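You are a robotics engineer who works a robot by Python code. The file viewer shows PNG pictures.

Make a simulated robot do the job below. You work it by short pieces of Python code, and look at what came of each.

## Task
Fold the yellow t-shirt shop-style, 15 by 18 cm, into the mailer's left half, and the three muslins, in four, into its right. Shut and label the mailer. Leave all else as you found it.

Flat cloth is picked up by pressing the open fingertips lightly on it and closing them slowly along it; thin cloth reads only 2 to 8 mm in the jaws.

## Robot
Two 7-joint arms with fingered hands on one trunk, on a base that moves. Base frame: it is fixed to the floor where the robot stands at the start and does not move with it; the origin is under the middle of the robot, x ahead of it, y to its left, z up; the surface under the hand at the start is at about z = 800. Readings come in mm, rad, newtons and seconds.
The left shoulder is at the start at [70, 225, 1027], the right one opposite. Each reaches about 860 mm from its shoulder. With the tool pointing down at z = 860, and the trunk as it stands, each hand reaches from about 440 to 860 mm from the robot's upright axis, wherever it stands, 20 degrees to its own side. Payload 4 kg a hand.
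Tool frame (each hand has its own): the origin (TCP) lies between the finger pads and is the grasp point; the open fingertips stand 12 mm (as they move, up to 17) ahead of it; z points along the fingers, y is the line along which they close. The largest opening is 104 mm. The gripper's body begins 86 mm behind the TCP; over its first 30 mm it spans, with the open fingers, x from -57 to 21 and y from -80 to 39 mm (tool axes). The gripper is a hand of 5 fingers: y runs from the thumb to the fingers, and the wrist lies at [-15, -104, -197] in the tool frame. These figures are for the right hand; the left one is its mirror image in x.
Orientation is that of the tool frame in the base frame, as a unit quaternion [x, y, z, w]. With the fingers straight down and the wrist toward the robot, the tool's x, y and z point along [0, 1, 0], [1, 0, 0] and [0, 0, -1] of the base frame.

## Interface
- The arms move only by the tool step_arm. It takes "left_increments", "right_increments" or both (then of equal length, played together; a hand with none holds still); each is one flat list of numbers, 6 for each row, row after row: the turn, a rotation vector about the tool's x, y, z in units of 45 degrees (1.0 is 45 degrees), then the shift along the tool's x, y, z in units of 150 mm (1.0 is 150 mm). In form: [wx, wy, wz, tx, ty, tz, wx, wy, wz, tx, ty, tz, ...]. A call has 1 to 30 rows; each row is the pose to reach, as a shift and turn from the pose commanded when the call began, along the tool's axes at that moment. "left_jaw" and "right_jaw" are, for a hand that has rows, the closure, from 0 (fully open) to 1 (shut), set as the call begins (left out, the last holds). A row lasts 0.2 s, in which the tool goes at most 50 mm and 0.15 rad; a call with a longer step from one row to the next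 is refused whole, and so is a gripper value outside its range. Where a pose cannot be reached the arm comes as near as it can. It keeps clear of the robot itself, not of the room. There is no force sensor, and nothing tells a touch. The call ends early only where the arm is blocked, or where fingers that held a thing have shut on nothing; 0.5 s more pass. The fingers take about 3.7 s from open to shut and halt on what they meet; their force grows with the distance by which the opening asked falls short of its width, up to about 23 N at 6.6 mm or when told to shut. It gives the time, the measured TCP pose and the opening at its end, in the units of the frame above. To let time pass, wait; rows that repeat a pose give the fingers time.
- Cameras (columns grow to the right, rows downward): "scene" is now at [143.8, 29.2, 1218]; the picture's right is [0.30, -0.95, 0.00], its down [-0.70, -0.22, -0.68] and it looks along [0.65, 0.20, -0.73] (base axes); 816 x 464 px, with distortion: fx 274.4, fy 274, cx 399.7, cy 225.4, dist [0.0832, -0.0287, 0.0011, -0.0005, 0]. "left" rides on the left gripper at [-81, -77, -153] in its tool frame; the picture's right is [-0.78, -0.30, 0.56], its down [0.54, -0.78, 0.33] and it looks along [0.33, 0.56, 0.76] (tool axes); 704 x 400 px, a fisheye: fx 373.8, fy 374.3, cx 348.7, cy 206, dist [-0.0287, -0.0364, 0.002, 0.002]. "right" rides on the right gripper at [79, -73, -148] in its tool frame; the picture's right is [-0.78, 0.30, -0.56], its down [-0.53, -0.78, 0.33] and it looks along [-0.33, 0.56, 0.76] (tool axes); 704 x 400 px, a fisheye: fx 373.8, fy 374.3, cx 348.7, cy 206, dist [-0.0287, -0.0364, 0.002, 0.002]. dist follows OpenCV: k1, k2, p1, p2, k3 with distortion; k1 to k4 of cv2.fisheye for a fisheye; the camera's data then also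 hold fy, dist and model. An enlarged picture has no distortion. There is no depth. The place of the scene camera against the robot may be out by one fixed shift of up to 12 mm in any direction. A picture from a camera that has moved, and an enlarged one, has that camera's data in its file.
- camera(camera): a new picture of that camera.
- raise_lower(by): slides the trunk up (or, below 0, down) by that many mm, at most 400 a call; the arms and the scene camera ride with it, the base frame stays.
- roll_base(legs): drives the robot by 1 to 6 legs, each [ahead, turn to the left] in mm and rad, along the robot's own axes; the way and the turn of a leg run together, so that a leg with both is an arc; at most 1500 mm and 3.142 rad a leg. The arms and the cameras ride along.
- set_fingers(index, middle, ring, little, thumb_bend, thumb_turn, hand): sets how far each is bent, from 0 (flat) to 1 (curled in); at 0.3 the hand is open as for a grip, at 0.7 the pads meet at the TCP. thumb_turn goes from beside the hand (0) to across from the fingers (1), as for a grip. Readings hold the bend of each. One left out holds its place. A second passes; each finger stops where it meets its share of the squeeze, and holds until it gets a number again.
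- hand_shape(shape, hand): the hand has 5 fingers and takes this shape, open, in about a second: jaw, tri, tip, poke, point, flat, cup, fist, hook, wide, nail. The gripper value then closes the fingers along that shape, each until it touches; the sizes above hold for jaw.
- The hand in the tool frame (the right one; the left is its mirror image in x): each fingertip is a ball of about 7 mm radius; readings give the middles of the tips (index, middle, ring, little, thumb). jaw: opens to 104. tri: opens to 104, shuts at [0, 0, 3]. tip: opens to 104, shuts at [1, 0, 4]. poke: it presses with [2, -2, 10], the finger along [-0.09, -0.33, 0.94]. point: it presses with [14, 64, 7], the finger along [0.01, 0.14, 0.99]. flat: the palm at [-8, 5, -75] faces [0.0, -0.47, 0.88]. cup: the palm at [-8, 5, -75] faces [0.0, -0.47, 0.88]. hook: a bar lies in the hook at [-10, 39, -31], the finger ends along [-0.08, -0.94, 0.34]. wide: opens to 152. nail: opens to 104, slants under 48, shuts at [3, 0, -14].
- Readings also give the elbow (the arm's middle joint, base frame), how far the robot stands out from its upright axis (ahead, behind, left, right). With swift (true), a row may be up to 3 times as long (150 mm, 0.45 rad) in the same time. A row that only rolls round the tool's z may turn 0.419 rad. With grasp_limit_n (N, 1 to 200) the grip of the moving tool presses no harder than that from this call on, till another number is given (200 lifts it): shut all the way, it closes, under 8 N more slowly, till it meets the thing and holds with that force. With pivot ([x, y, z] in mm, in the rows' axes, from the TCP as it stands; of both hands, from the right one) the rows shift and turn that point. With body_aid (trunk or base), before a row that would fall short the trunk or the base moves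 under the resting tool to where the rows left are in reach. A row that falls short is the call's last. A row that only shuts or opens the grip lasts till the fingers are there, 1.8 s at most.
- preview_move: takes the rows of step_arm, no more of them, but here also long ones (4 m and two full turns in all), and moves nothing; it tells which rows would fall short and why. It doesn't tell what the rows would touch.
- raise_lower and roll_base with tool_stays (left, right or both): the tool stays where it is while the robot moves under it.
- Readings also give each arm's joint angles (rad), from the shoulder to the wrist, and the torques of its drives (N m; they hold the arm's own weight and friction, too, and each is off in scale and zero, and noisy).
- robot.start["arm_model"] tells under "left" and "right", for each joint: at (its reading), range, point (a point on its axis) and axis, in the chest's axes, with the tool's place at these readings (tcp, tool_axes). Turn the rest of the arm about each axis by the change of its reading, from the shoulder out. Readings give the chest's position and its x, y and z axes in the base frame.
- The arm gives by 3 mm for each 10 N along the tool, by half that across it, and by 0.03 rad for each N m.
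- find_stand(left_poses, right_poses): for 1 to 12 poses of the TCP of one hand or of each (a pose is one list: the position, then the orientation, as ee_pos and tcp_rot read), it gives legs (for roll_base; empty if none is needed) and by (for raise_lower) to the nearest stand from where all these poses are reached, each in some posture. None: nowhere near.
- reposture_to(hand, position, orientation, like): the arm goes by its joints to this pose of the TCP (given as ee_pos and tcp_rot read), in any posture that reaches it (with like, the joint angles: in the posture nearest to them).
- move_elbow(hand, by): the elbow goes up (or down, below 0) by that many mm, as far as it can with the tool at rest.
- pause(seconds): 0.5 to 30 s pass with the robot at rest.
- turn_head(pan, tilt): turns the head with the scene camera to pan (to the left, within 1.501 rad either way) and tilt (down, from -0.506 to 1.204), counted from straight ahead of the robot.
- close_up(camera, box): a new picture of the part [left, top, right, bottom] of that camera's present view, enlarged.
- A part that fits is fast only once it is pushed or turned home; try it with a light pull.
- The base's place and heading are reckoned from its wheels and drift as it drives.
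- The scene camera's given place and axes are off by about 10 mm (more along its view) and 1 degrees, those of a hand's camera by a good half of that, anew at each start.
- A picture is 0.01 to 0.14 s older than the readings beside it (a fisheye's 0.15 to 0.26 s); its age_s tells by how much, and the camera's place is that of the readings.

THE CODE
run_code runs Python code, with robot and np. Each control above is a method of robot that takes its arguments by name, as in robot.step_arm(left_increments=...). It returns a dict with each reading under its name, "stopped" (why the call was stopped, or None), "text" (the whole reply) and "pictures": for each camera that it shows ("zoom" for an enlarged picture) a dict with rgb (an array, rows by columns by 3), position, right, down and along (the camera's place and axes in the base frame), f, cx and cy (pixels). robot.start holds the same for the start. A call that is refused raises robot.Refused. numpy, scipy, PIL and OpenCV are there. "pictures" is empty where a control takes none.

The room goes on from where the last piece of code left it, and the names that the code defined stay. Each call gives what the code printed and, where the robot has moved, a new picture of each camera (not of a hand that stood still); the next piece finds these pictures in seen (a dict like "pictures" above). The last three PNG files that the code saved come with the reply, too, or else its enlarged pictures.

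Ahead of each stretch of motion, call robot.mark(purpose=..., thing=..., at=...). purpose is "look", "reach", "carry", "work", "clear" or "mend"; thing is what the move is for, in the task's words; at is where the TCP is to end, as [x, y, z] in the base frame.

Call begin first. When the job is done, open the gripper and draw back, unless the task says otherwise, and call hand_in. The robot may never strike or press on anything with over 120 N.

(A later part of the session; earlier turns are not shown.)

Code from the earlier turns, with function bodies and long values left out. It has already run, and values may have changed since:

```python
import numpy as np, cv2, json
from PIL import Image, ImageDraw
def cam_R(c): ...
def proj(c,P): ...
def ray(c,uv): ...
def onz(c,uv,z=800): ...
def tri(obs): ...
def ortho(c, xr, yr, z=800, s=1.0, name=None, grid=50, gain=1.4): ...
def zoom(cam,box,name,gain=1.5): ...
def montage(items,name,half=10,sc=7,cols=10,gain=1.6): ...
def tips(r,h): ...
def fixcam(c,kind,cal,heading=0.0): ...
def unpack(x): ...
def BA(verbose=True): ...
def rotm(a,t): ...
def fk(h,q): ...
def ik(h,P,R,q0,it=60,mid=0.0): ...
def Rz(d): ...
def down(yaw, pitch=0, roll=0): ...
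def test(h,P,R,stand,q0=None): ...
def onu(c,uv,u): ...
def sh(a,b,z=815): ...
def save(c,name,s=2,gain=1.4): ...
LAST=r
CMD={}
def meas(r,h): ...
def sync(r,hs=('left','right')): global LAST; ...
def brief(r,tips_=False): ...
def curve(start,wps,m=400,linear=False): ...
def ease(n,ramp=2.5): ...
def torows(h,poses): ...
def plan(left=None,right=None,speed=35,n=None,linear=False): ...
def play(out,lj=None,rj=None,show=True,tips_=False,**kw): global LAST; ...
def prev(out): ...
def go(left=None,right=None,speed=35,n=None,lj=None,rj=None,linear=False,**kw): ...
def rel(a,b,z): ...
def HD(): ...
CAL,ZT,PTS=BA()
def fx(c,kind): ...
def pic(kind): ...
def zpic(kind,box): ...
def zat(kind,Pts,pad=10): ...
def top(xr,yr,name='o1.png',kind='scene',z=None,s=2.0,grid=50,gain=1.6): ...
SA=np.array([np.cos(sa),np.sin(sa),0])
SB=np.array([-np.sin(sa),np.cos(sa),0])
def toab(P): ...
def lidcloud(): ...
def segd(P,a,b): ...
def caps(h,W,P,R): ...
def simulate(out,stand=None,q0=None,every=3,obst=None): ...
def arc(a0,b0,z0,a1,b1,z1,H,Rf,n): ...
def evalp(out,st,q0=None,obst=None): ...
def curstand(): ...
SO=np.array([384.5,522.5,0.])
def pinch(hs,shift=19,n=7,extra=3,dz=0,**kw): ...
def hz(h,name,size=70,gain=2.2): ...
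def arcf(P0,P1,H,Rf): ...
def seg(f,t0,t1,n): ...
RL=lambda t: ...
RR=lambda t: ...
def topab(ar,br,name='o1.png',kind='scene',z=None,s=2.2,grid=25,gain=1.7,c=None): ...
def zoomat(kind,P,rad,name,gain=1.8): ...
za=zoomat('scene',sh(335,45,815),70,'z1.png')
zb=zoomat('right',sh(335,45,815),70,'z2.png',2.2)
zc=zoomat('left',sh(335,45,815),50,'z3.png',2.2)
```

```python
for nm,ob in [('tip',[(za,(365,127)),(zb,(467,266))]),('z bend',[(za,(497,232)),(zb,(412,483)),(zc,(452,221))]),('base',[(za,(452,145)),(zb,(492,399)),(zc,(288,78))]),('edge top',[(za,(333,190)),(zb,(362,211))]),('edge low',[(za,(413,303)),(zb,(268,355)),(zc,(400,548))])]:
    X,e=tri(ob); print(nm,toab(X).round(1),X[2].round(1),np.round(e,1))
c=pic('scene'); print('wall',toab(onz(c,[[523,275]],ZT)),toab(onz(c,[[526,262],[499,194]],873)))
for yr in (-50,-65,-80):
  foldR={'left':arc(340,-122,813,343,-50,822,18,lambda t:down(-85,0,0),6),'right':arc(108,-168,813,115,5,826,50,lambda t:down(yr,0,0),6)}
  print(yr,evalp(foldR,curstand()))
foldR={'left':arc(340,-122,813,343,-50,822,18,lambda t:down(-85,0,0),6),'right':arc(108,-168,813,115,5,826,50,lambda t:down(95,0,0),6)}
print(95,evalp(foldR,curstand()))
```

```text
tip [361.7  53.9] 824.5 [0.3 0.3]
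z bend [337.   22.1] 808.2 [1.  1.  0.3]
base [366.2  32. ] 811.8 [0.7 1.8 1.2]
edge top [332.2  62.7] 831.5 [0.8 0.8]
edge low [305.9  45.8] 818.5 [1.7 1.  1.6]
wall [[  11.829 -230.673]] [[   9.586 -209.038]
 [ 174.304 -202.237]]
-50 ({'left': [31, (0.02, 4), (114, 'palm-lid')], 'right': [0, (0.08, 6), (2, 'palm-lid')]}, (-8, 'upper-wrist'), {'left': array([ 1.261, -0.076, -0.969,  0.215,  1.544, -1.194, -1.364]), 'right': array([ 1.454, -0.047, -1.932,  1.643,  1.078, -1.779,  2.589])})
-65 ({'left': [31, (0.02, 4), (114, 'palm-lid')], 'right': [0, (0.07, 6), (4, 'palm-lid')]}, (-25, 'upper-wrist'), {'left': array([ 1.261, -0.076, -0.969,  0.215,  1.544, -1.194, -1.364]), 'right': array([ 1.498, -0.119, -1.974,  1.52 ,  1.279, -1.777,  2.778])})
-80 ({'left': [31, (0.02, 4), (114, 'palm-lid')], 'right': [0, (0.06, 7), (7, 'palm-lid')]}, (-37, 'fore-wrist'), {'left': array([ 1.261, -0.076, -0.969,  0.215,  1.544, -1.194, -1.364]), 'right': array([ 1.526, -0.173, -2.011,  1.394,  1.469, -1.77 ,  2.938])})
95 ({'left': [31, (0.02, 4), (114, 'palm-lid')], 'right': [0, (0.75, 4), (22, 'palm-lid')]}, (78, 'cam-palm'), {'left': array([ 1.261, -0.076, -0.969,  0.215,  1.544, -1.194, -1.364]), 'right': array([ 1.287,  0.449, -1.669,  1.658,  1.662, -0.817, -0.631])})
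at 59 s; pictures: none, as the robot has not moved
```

```python
for st in [(43.5,528,-2.6,1175),(88,526,-2.6,1175),(103,526,-2.6,1175)]:
  print(st)
  for yl in (-65,-80):
    foldR={'left':arc(342,-125,813,345,-50,822,18,lambda t:down(yl,10*t,0),5),'right':arc(108,-168,813,115,5,826,50,lambda t:down(95,10*t,0),5)}
    print('  ',yl,evalp(foldR,st)[:2])
  half={'left':arc(45,62,815,350,50,835,110,lambda t:down(-27,15*t,-6),8),'right':arc(40,-45,815,345,-57,835,110,lambda t:down(33,15*t,6),8)}
  print('   half',evalp(half,st)[:2])
```

```text
(43.5, 528, -2.6, 1175)
   -65 ({'left': [1, (0.24, 2), (79, 'cam-lid')], 'right': [0, (0.8, 4), (24, 'palm-lid')]}, (50, 'cam-palm'))
   -80 ({'left': [1863, (0.02, 4), (106, 'cam-lid')], 'right': [0, (0.8, 4), (24, 'palm-lid')]}, (76, 'cam-palm'))
   half ({'left': [0, (0.12, 4), (106, 'upper-cab')], 'right': [0, (0.25, 4), (-34, 'fore-lid')]}, (22, 'cam-cam'))
(88, 526, -2.6, 1175)
   -65 ({'left': [0, (0.49, 2), (79, 'cam-lid')], 'right': [0, (0.62, 4), (24, 'palm-lid')]}, (50, 'cam-palm'))
   -80 ({'left': [0, (0.39, 2), (106, 'cam-lid')], 'right': [0, (0.62, 4), (24, 'palm-lid')]}, (76, 'cam-palm'))
   half ({'left': [22, (0.02, 4), (88, 'upper-cab')], 'right': [0, (0.12, 4), (-37, 'fore-lid')]}, (22, 'cam-cam'))
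(103, 526, -2.6, 1175)
   -65 ({'left': [0, (0.53, 2), (79, 'cam-lid')], 'right': [0, (0.56, 4), (24, 'palm-lid')]}, (50, 'cam-palm'))
   -80 ({'left': [0, (0.46, 2), (106, 'cam-lid')], 'right': [0, (0.56, 4), (24, 'palm-lid')]}, (76, 'cam-palm'))
   half ({'left': [51, (0.02, 4), (78, 'upper-cab')], 'right': [0, (0.07, 4), (-38, 'fore-lid')]}, (22, 'cam-cam'))
at 59 s; pictures: none, as the robot has not moved
```

```python
def toolview(c,h,name,x=0,r=None,s=4,gain=2.2):
    P,R=meas(r or LAST,h)
    Z,Y=np.meshgrid(np.arange(-200,30,1/s),np.arange(-160,90,1/s),indexing='ij')
    W=P+np.stack([np.full_like(Y,x),Y,Z],-1)@R.T; uv=proj(c,W).astype(np.float32)
    im=cv2.remap(np.ascontiguousarray(c['rgb']),uv[...,0],uv[...,1],cv2.INTER_CUBIC)
    I=Image.fromarray(np.clip(im*float(gain),0,255).astype(np.uint8)); D=ImageDraw.Draw(I,'RGBA')
    for z in range(-200,30,20): D.line([(0,(z+200)*s),(I.width,(z+200)*s)],fill=(0,255,255,70)); D.text((2,(z+200)*s),str(z),fill=(255,255,0,255))
    for y in range(-160,90,20): D.line([((y+160)*s,0),((y+160)*s,I.height)],fill=(0,255,255,70)); D.text(((y+160)*s+2,2),str(y),fill=(255,255,0,255))
    I.save(name); print('camera in tool frame',R.T@(c['position']-P))
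P,R=meas(LAST,'right'); c=zat('scene',[P+R@np.array([0,y,z]) for y in (-160,90) for z in (-200,30)])
toolview(c,'right','z1.png')
toolview(pic('right'),'right','z2.png')
```

```text
camera in tool frame [ 295.123 -150.249 -441.933]
camera in tool frame [  82.475  -84.302 -161.422]
at 59 s; pictures: z1.png, z2.png
```

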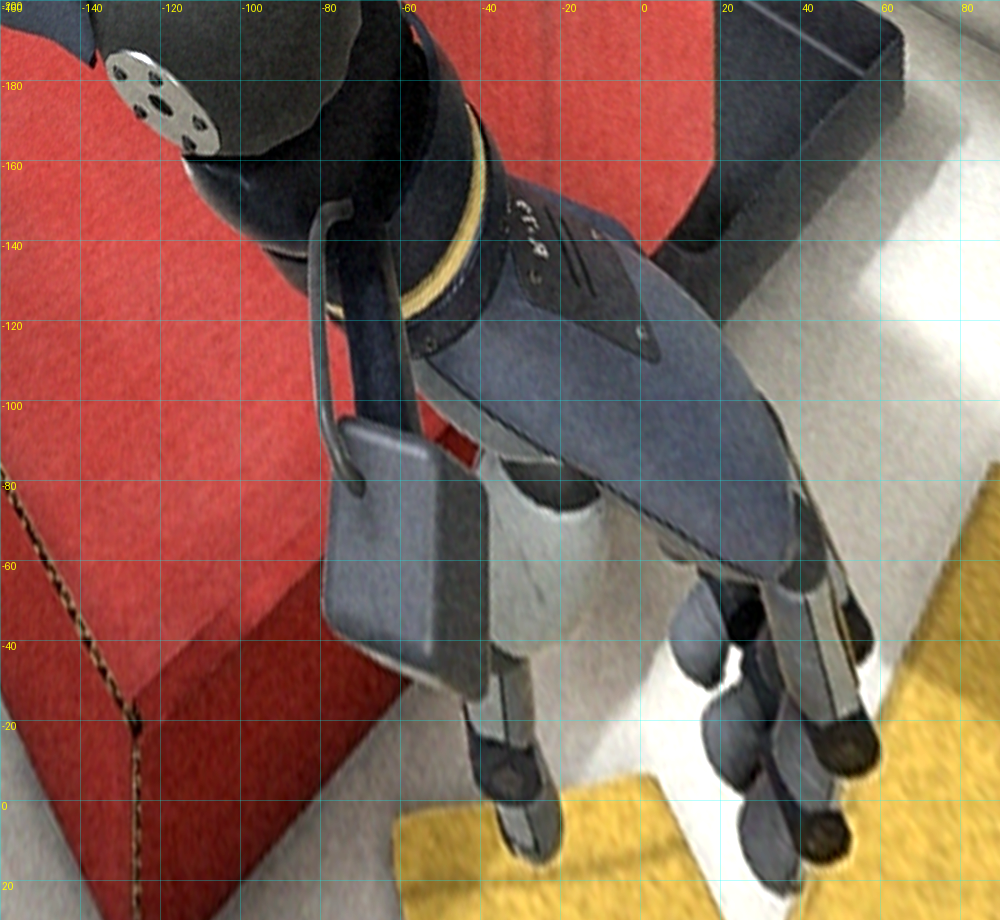

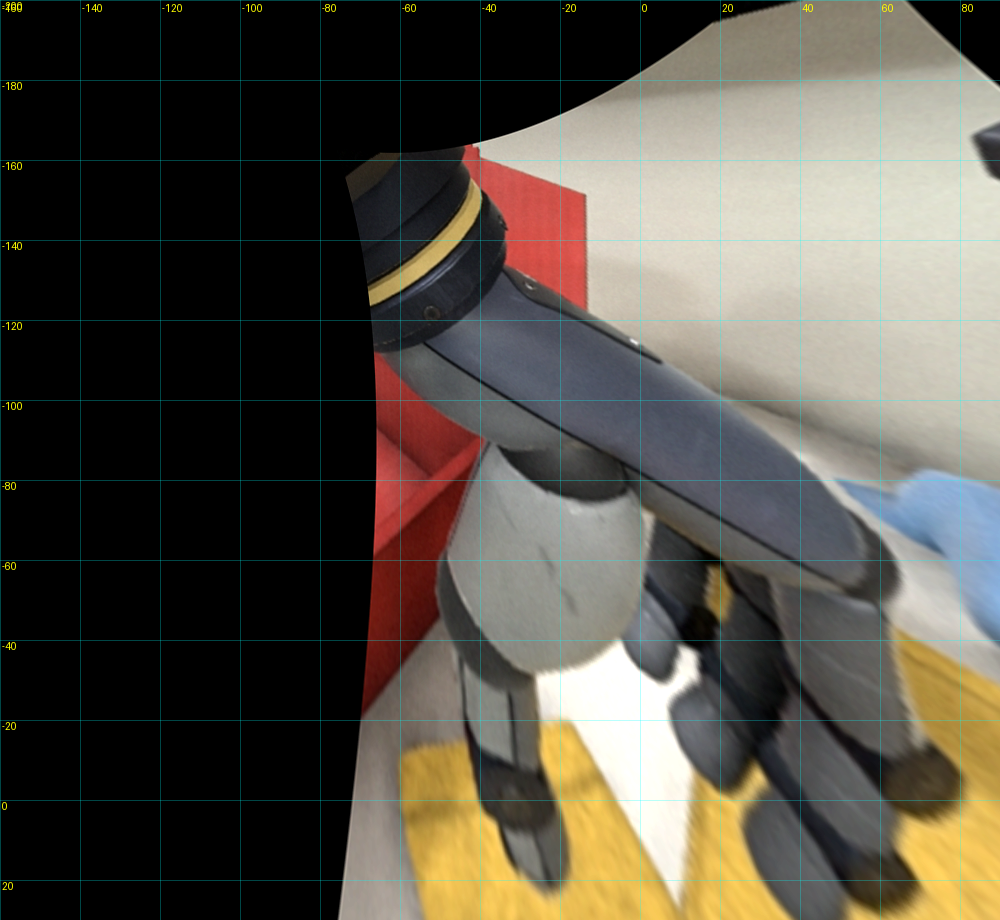

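```python
def at(local,P,R): return (np.array(P,float)-R@np.array(local,float),R)
TH_=[0,-28.3,3]
Rs=down(-68,25)
appr=plan(left=[(sh(350,65,890),down(-45,15)),at(TH_,sh(349,92,845),Rs),at(TH_,sh(349,86,819),Rs)],
          right=[(sh(112,-160,880),down(85)),(sh(119,-172,840),down(95)),(sh(119,-172,816),down(95))],speed=28)
print(evalp(appr,curstand())[:2])
robot.mark(purpose='reach', thing='yellow t-shirt', at=[float(v) for v in sh(119,-172,812)])
r=play(appr,rj=0.72,show=False)
robot.mark(purpose='work', thing='yellow t-shirt', at=[float(v) for v in at(TH_,sh(349,-5,818),Rs)[0]])
r=go(left=[at(TH_,sh(349,45,821),Rs),at(TH_,sh(349,15,820),Rs),at(TH_,sh(349,-8,818),Rs)],right=[(sh(119,-172,812.3),down(95))]*1,n=11,tips_=True)
zoomat('scene',sh(335,25,815),80,'z1.png');
```

```text
({'left': [0, (0.69, 6), (105, 'upper-cab')], 'right': [0, (0.29, 4), (15, 'palm-lid')]}, (113, 'cam-palm'))
t=65.5 stopped=None base=[43.5, 528.0, -0.046] chest z=1176.0
 left: [740.7 534.5 832.4] err [-0.4  0.6 -0.3] rot err 0.1 w=42.0 q=[ 0.97  0.3  -0.93  0.86  1.83 -0.82 -1.19] elbow=[402.0, 821.0, 1005.0]
    tips [[-6.1, 27.7, 3.8], [10.7, 27.9, 5.2], [28.1, 29.6, -0.1], [42.3, 31.0, -12.5], [0.1, -28.9, 3.5]] bend [0.54, 0.54, 0.54, 0.54, 0.54, 1.0]
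 right: [523.8 366.  813.8] err [ 0.5 -0.   1.5] rot err 0.3 w=28.7 q=[ 1.24  0.82 -1.61  1.62  1.92 -0.94 -1.13] elbow=[325.0, 64.0, 1098.0]
    tips [[5.5, 21.8, 3.9], [-11.0, 21.5, 3.6], [-27.5, 22.0, -0.4], [-43.2, 23.8, -12.1], [0.4, -22.2, 3.0]] bend [0.59, 0.59, 0.59, 0.58, 0.59, 1.0]
  >> left joints allow a turn about the tool's z of: [0.349, -0.349] | right joints allow a turn about the tool's z of: [3.491, -2.443]
at 65 s; pictures: scene, right, left, z1.png
```

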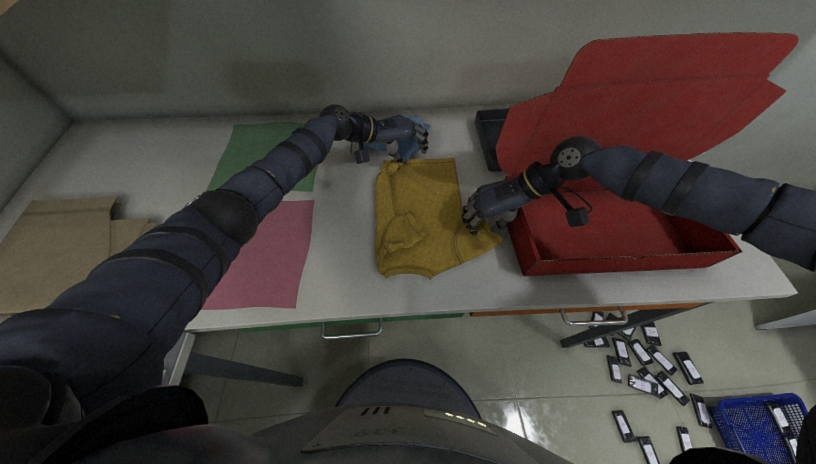

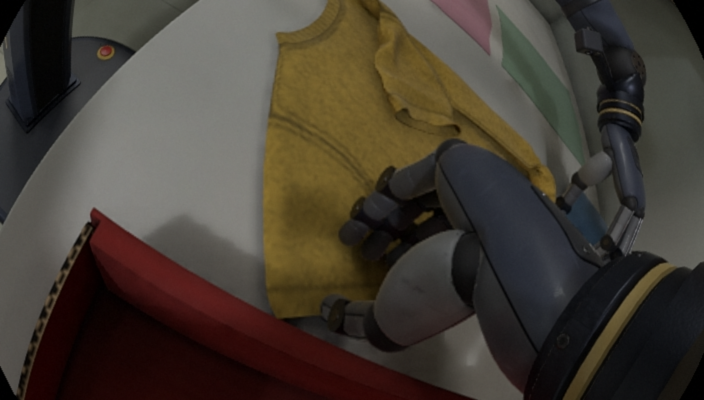

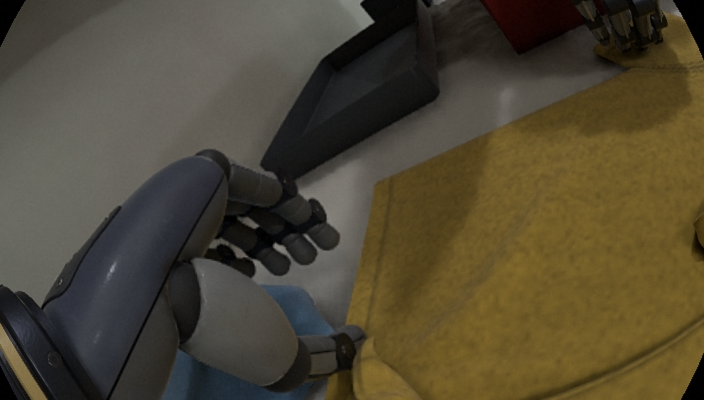

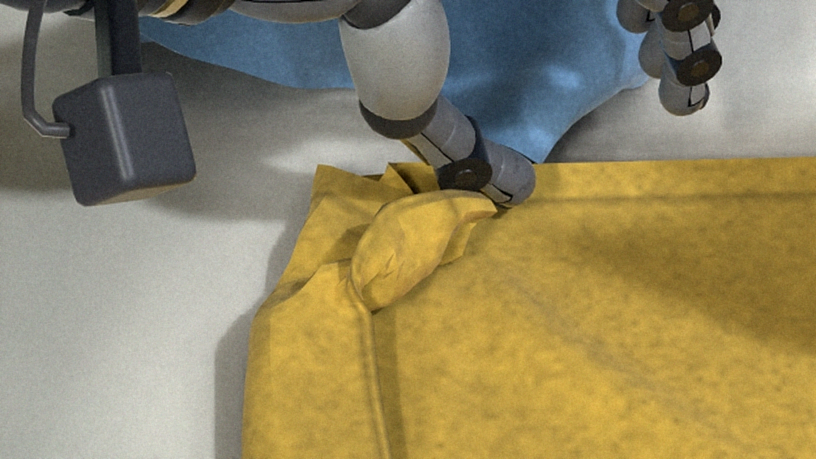

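```python
robot.mark(purpose='reach', thing='yellow t-shirt', at=[float(v) for v in sh(340,-122.5,812)])
r=go(left=[at(TH_,sh(352,-28,835),Rs),(sh(342,-95,855),down(-66,10)),(sh(340,-122.5,832),down(-65,0)),(sh(340,-122.5,817),down(-65,0))],speed=17,lj=0.8,show=False)
r=go(left=[(sh(340,-122.5,812.3),down(-65,0))],n=3,tips_=True)
zoomat('scene',sh(335,25,815),80,'z1.png'); hz('left','z2.png',80);
```

```text
t=69.7 stopped=None base=[43.5, 528.0, -0.046] chest z=1175.8
 left: [736.8 442.2 813.3] err [0.  0.5 1. ] rot err 0.2 w=20.6 q=[ 1.25 -0.12 -1.32  0.37  1.66 -0.88 -0.82] elbow=[436.0, 679.0, 1078.0]
    tips [[-6.3, 16.6, 3.7], [10.9, 17.5, 3.8], [27.6, 17.0, -0.3], [42.4, 19.5, -12.2], [-1.3, -17.7, 2.9]] bend [0.62, 0.63, 0.62, 0.62, 0.62, 1.0]
 right: [523.7 365.9 813.9] err [ 0.4 -0.1  1.6] rot err 0.3 w=28.3 q=[ 1.24  0.82 -1.61  1.62  1.92 -0.94 -1.13] elbow=[325.0, 64.0, 1098.0]
    tips [[5.9, 21.5, 4.7], [-10.9, 22.8, 3.9], [-27.5, 22.0, -0.4], [-43.2, 23.8, -12.1], [0.8, -22.4, 3.5]] bend [0.59, 0.59, 0.59, 0.58, 0.59, 1.0]
  >> left joints allow a turn about the tool's z of: [0.0, 0.0]
at 70 s; pictures: scene, left, z1.png, z2.png
```

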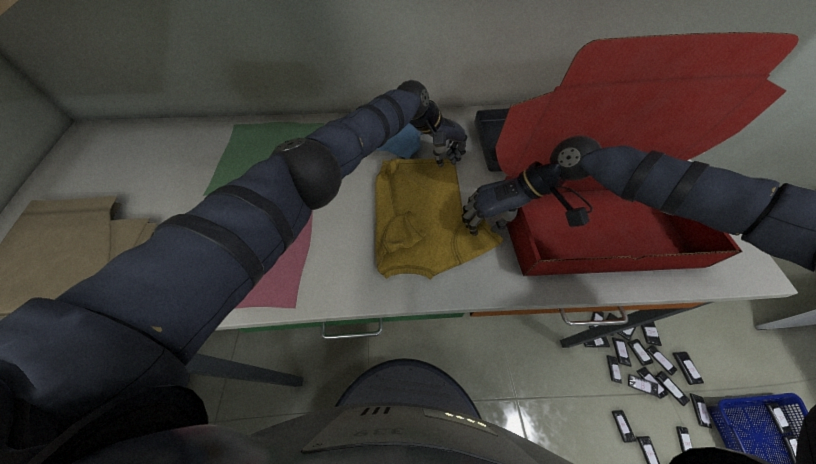

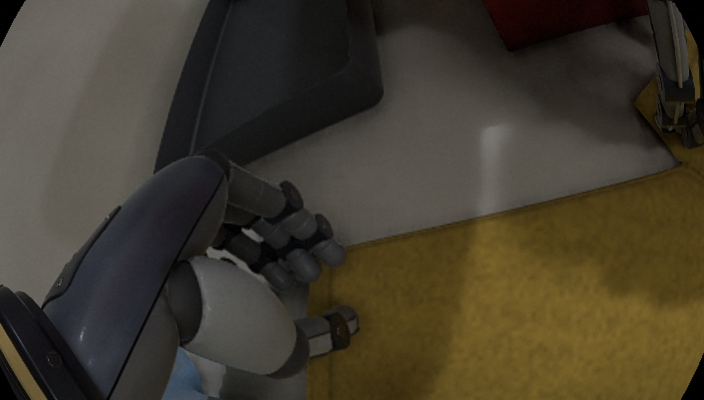

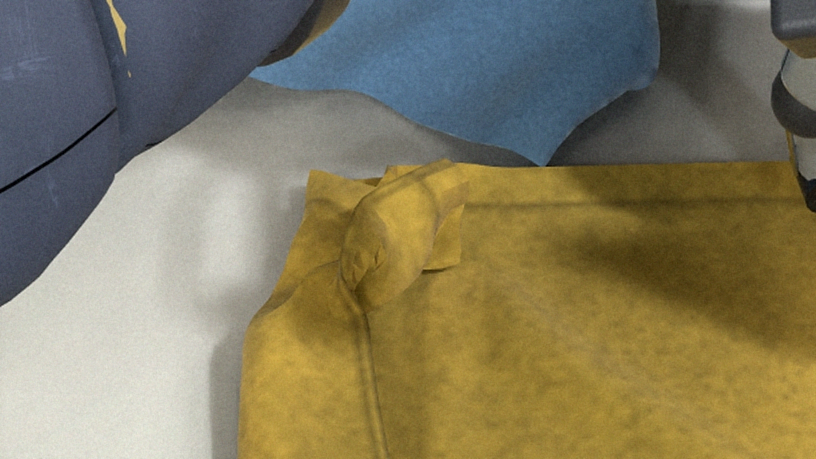

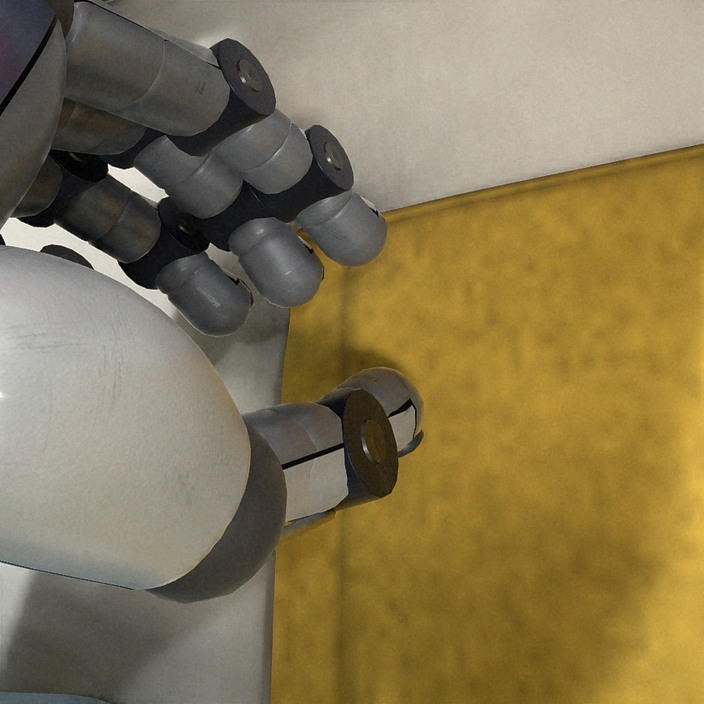

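```python
robot.mark(purpose='work', thing='yellow t-shirt', at=[float(v) for v in sh(119,-14,826)])
r=pinch(('left','right'),shift={'left':10,'right':-14},n=5,extra=2)
print(toab(CMD['left'][0]),toab(CMD['right'][0]))
fL=arcf(CMD['left'][0],sh(338,-55,821),19,lambda t:down(-65-12*t,5*t,0))
fR=arcf(CMD['right'][0],sh(119,-14,826),48,lambda t:down(95-8*t,0,0))
r=play({'left':seg(fL,0,1,16),'right':seg(fR,0,1,16)},tips_=True)
topab((-25,400),(-160,160)); hz('left','z1.png',110);
```

```text
t=71.5 stopped=None base=[43.5, 528.0, -0.046] chest z=1175.7
 left: [732.2 450.9 813.8] err [-0.3  0.1  1.5] rot err 0.1 w=0.0 q=[ 1.24 -0.04 -1.34  0.51  1.63 -0.87 -0.74] elbow=[439.0, 704.0, 1072.0]
    tips [[-7.5, -0.1, 2.6], [11.2, 2.3, 4.0], [28.3, -0.3, 0.2], [42.5, 2.1, -11.7], [2.3, 1.2, 1.0]] bend [0.71, 0.71, 0.72, 0.72, 0.7, 1.0]
 right: [522.  379.8 814.2] err [-0.1 -0.2  1.9] rot err 0.3 w=0.0 q=[ 1.24  0.79 -1.62  1.63  1.9  -0.92 -1.09] elbow=[331.0, 70.0, 1096.0]
    tips [[6.3, 3.3, 4.7], [-11.2, 2.8, 4.9], [-26.5, 0.9, 0.4], [-43.7, 2.0, -11.7], [-0.8, -5.8, 4.0]] bend [0.68, 0.71, 0.72, 0.72, 0.7, 1.0]
  >> left joints allow a turn about the tool's z of: [0.0, -1.571] | right joints allow a turn about the tool's z of: [3.316, -2.443]
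[ 336.893 -112.995] [ 119.464 -158.008]
t=75.2 stopped=None base=[43.5, 528.0, -0.046] chest z=1176.7
 left: [727.2 509.5 820.9] err [ 0.5  1.  -0.1] rot err 0.3 w=0.0 q=[ 1.19  0.13 -1.21  0.63  1.74 -1.   -1.07] elbow=[437.0, 762.0, 1060.0]
    tips [[-7.5, -0.1, 2.6], [11.2, 2.3, 4.0], [28.3, -0.3, 0.2], [42.5, 2.1, -11.7], [2.3, 1.2, 1.0]] bend [0.71, 0.71, 0.72, 0.72, 0.7, 1.0]
 right: [504.5 522.7 826.4] err [ 0.2 -0.2  0.4] rot err 0.4 w=0.0 q=[ 1.33  0.51 -1.73  1.72  1.59 -0.73 -0.46] elbow=[390.0, 144.0, 1102.0]
    tips [[4.9, 4.8, 5.8], [-13.1, 2.5, 4.0], [-26.5, 0.9, 0.4], [-43.7, 2.0, -11.7], [-1.9, -5.3, 4.8]] bend [0.68, 0.71, 0.72, 0.72, 0.7, 1.0]
  >> left joints allow a turn about the tool's z of: [0.175, -2.443] | right joints allow a turn about the tool's z of: [3.142, -2.618]
at 75 s; pictures: scene, right, left, o1.png, z1.png
```

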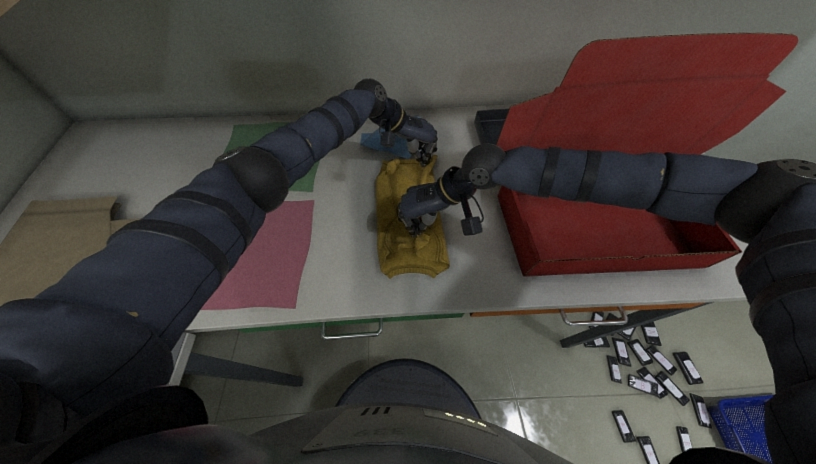

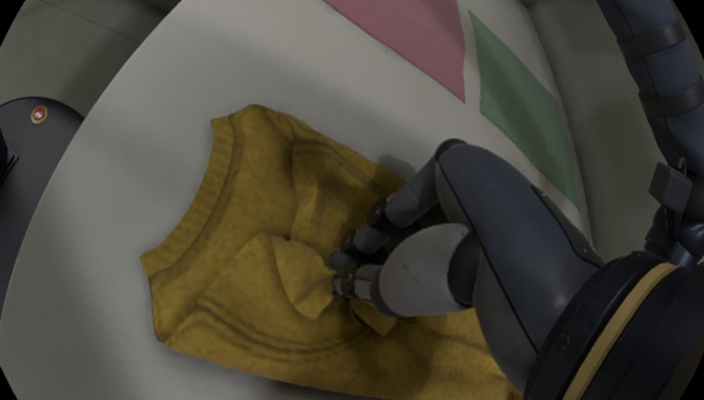

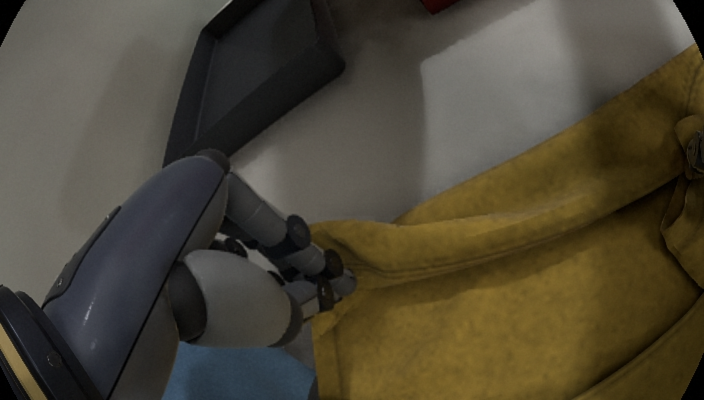

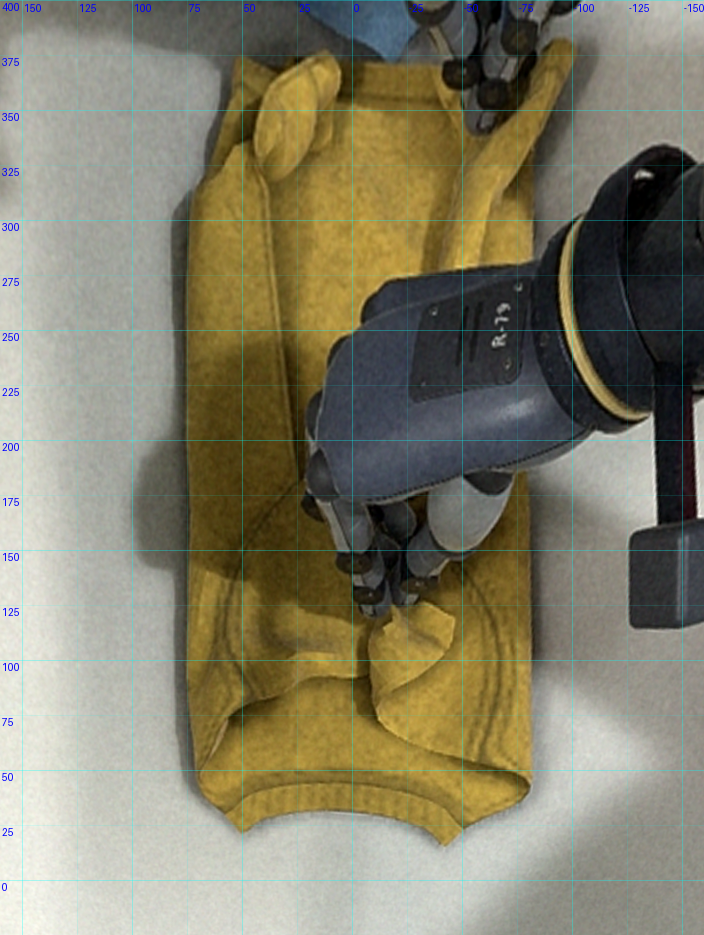

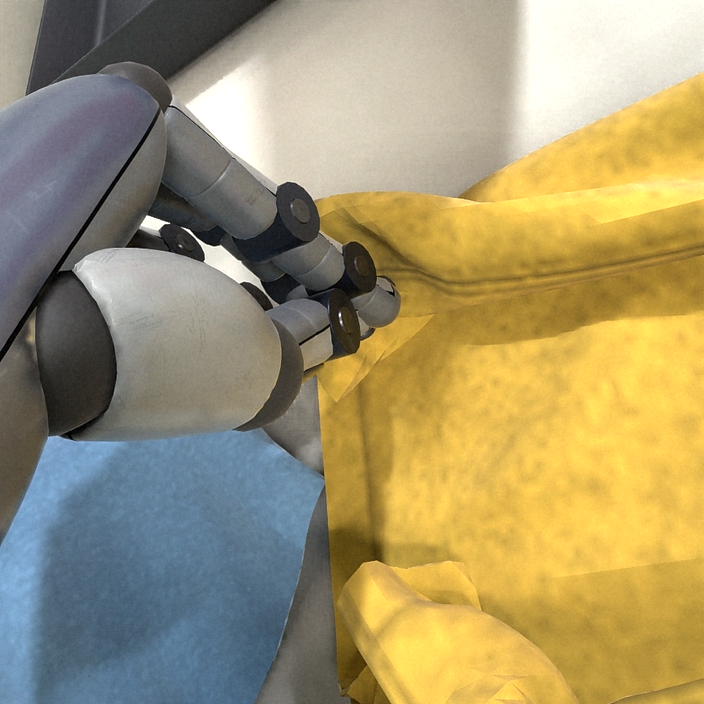

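```python
za=zoomat('scene',sh(335,-70,815),70,'z1.png'); zb=zoomat('right',sh(335,-70,815),70,'z2.png',2.2); zc=zoomat('left',sh(335,-70,815),50,'z3.png',2.2)
```

```text
at 75 s; pictures: z1.png, z2.png, z3.png
```

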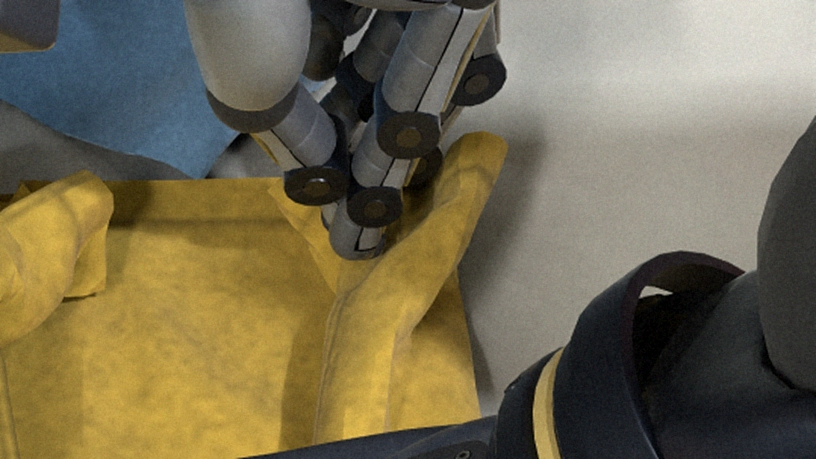

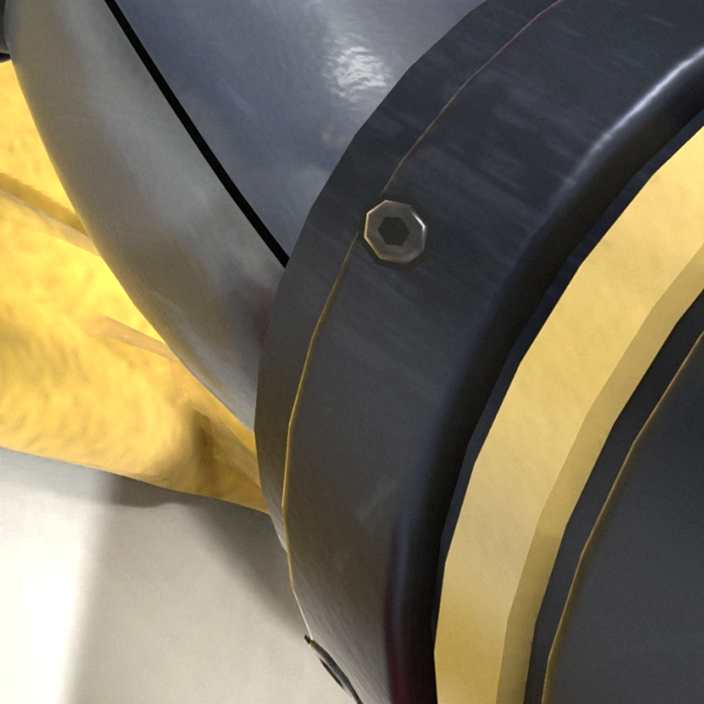

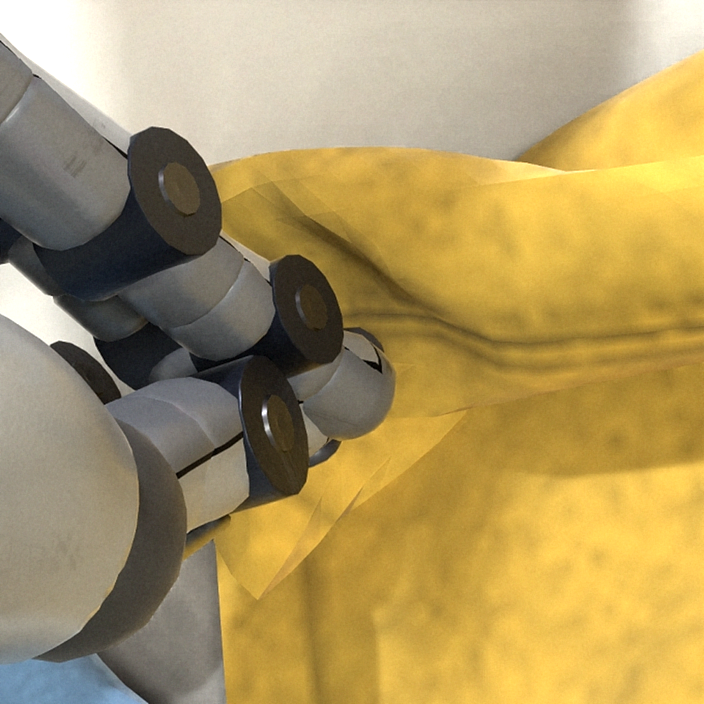

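```python
r=go(left=[(sh(341,-42,826),down(-80,5)),(sh(343,-26,824),down(-83,5))],n=6,tips_=True)
za=zoomat('scene',sh(335,-60,815),70,'z1.png'); zc=zoomat('left',sh(335,-50,815),50,'z3.png',2.2)
```

```text
t=76.8 stopped=None base=[43.5, 528.0, -0.046] chest z=1176.7
 left: [728.7 538.  823.5] err [ 0.6  0.1 -0.5] rot err 0.1 w=0.0 q=[ 1.2   0.13 -1.16  0.52  1.78 -1.12 -1.27] elbow=[440.0, 761.0, 1066.0]
    tips [[-7.5, -0.1, 2.6], [11.2, 2.3, 4.0], [28.3, -0.3, 0.2], [42.5, 2.1, -11.7], [2.3, 1.2, 1.0]] bend [0.71, 0.71, 0.72, 0.72, 0.7, 1.0]
 right: [504.7 522.4 826.4] err [ 0.4 -0.5  0.4] rot err 0.4 w=0.0 q=[ 1.33  0.51 -1.73  1.72  1.59 -0.73 -0.46] elbow=[389.0, 144.0, 1102.0]
    tips [[4.9, 4.8, 5.8], [-13.1, 2.5, 4.0], [-26.5, 0.9, 0.4], [-43.7, 2.0, -11.7], [-1.9, -5.3, 4.8]] bend [0.68, 0.71, 0.72, 0.72, 0.7, 1.0]
  >> left joints allow a turn about the tool's z of: [0.0, -2.618]
at 80 s; pictures: scene, left, z1.png, z3.png
```

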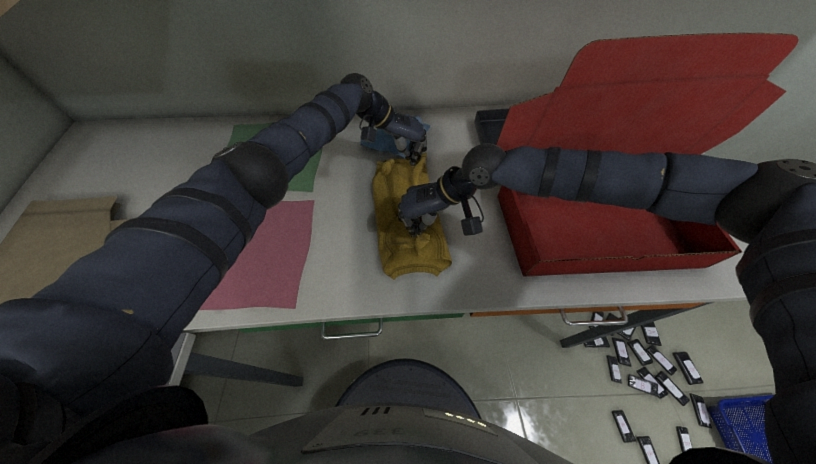

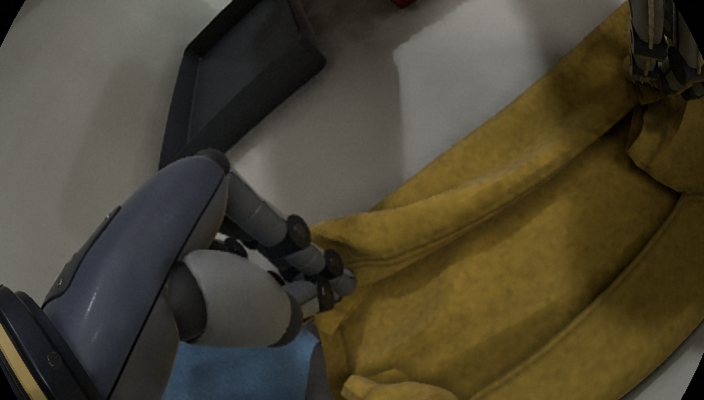

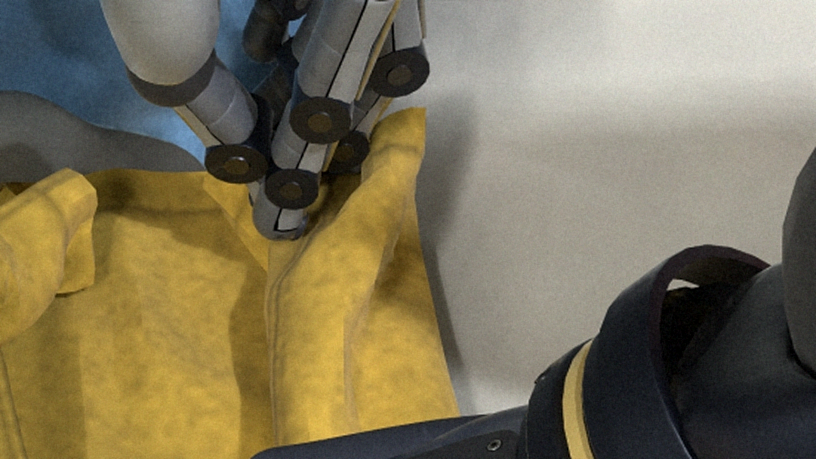

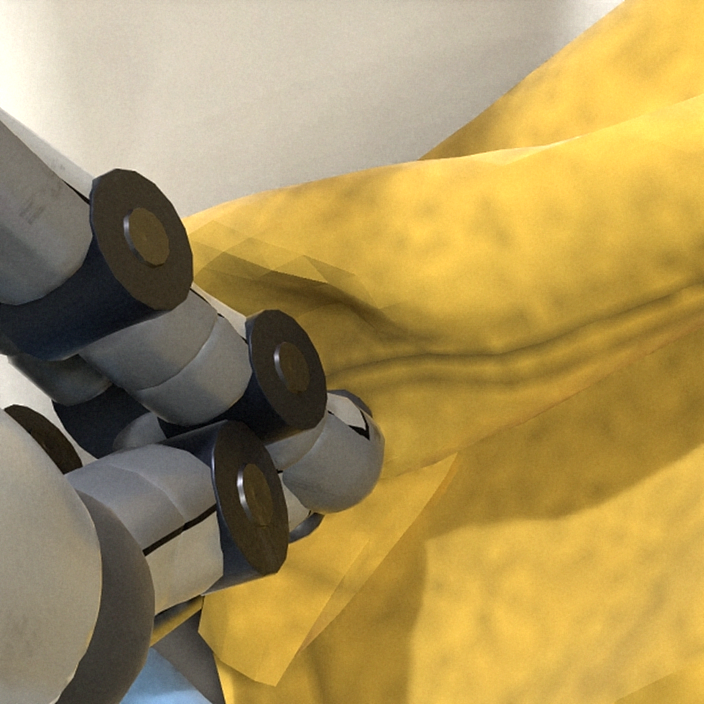

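```python
topab((-25,400),(-160,160));
```

```text
at 80 s; pictures: o1.png
```

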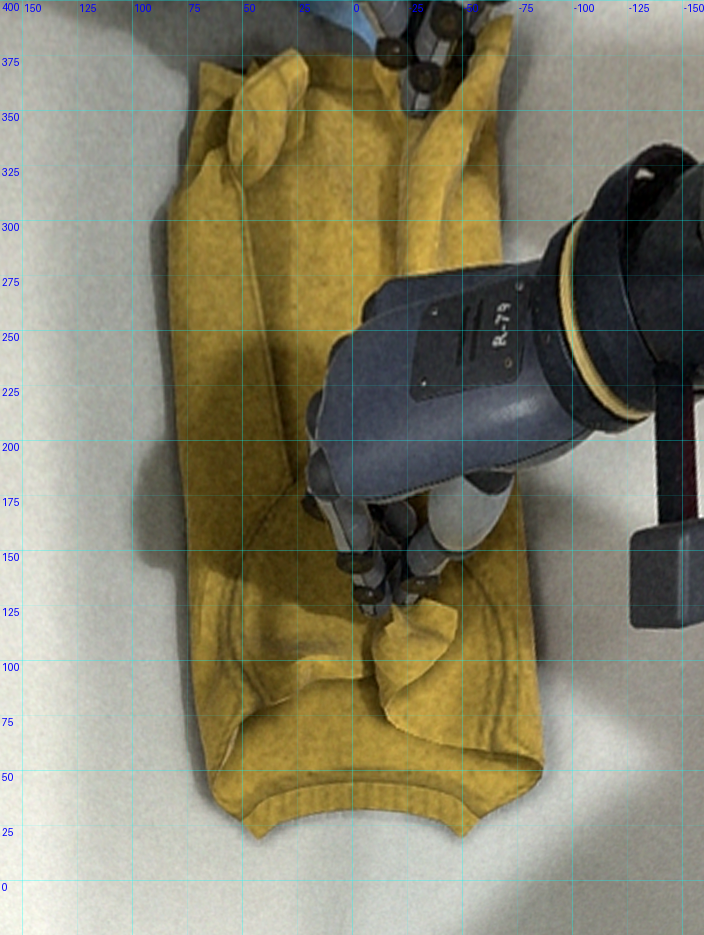

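```python
robot.mark(purpose='clear', thing='yellow t-shirt', at=[float(v) for v in sh(330,60,900)])
r=go(left=[(sh(343,-14,828),down(-83,5))],n=4,lj=0.8,show=False)
r=go(left=[(sh(342,0,860),down(-80,3)),(sh(335,60,900),down(-70,0))],right=[(sh(124,18,833),down(85,14,0))],n=8,rj=0.72,show=False)
r=go(right=[(sh(124,30,865),down(82,10,0)),(sh(110,-70,915),down(65,0))],speed=28)
topab((-25,400),(-160,160)); za=zoomat('scene',sh(335,0,815),100,'z1.png')
```

```text
t=85.3 stopped=None base=[43.5, 528.0, -0.046] chest z=1175.1
 left: [710.1 623.  899.7] err [ 0.2  0.7 -0.3] rot err 0.2 w=20.6 q=[ 1.28  0.51 -1.26  1.1   1.68 -1.09 -0.73] elbow=[420.0, 883.0, 1095.0]
 right: [502.2 465.7 915.3] err [ 0.1 -0.5  0.3] rot err 0.1 w=29.0 q=[ 1.53  0.74 -1.72  2.02  1.36 -0.78  0.16] elbow=[355.0, 81.0, 1161.0]
  >> right joints allow a turn about the tool's z of: [2.618, -3.142]
at 85 s; pictures: scene, right, left, o1.png, z1.png
```

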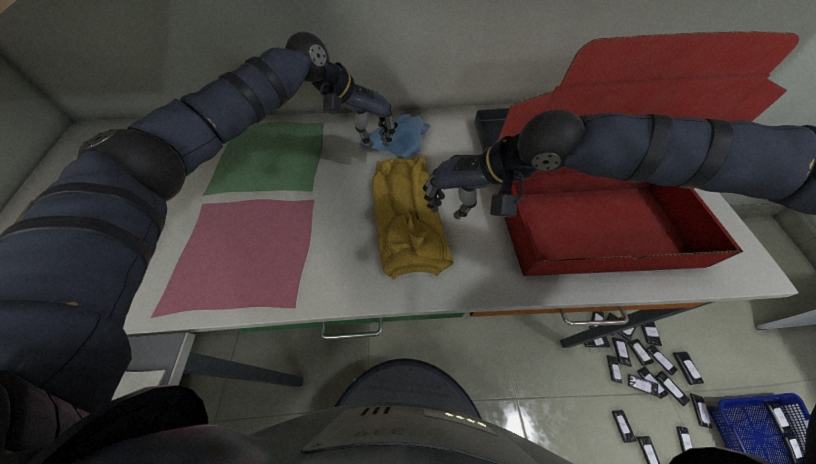

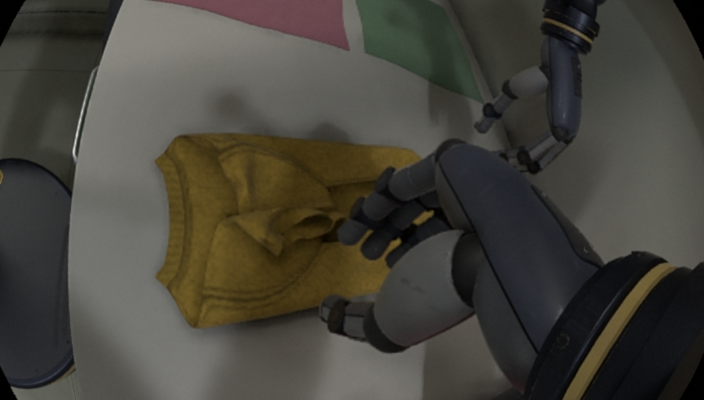

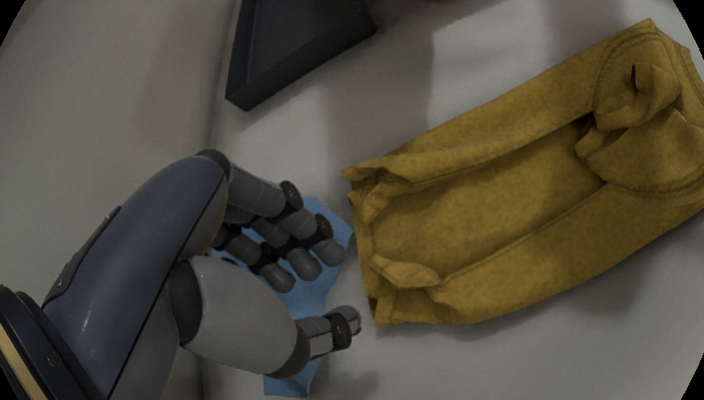

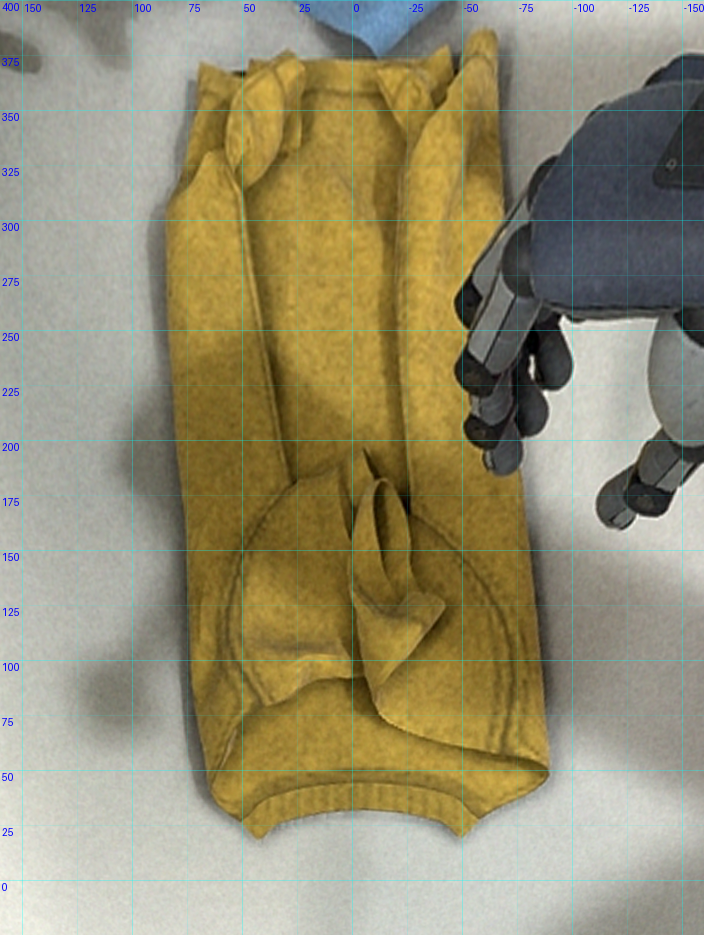

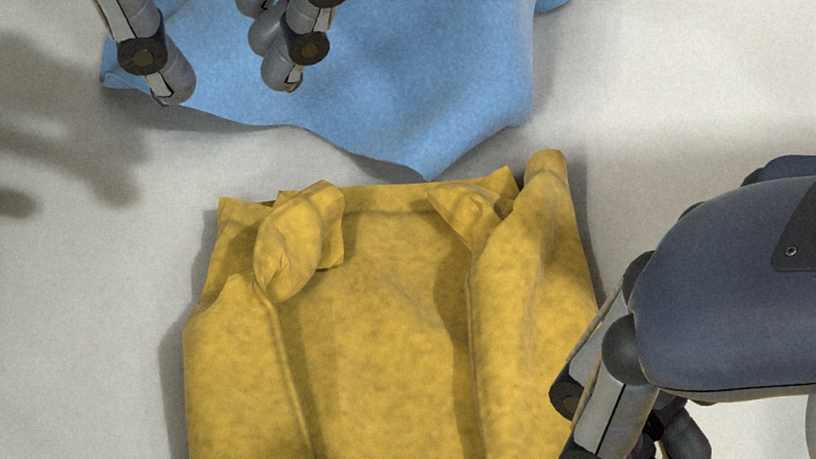

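```python
za=zoomat('scene',sh(130,-5,815),75,'z1.png'); zb=zoomat('right',sh(130,-5,815),70,'z2.png',2.2); zc=zoomat('left',sh(130,-5,815),60,'z3.png',2.2)
```

```text
at 85 s; pictures: z1.png, z2.png, z3.png
```

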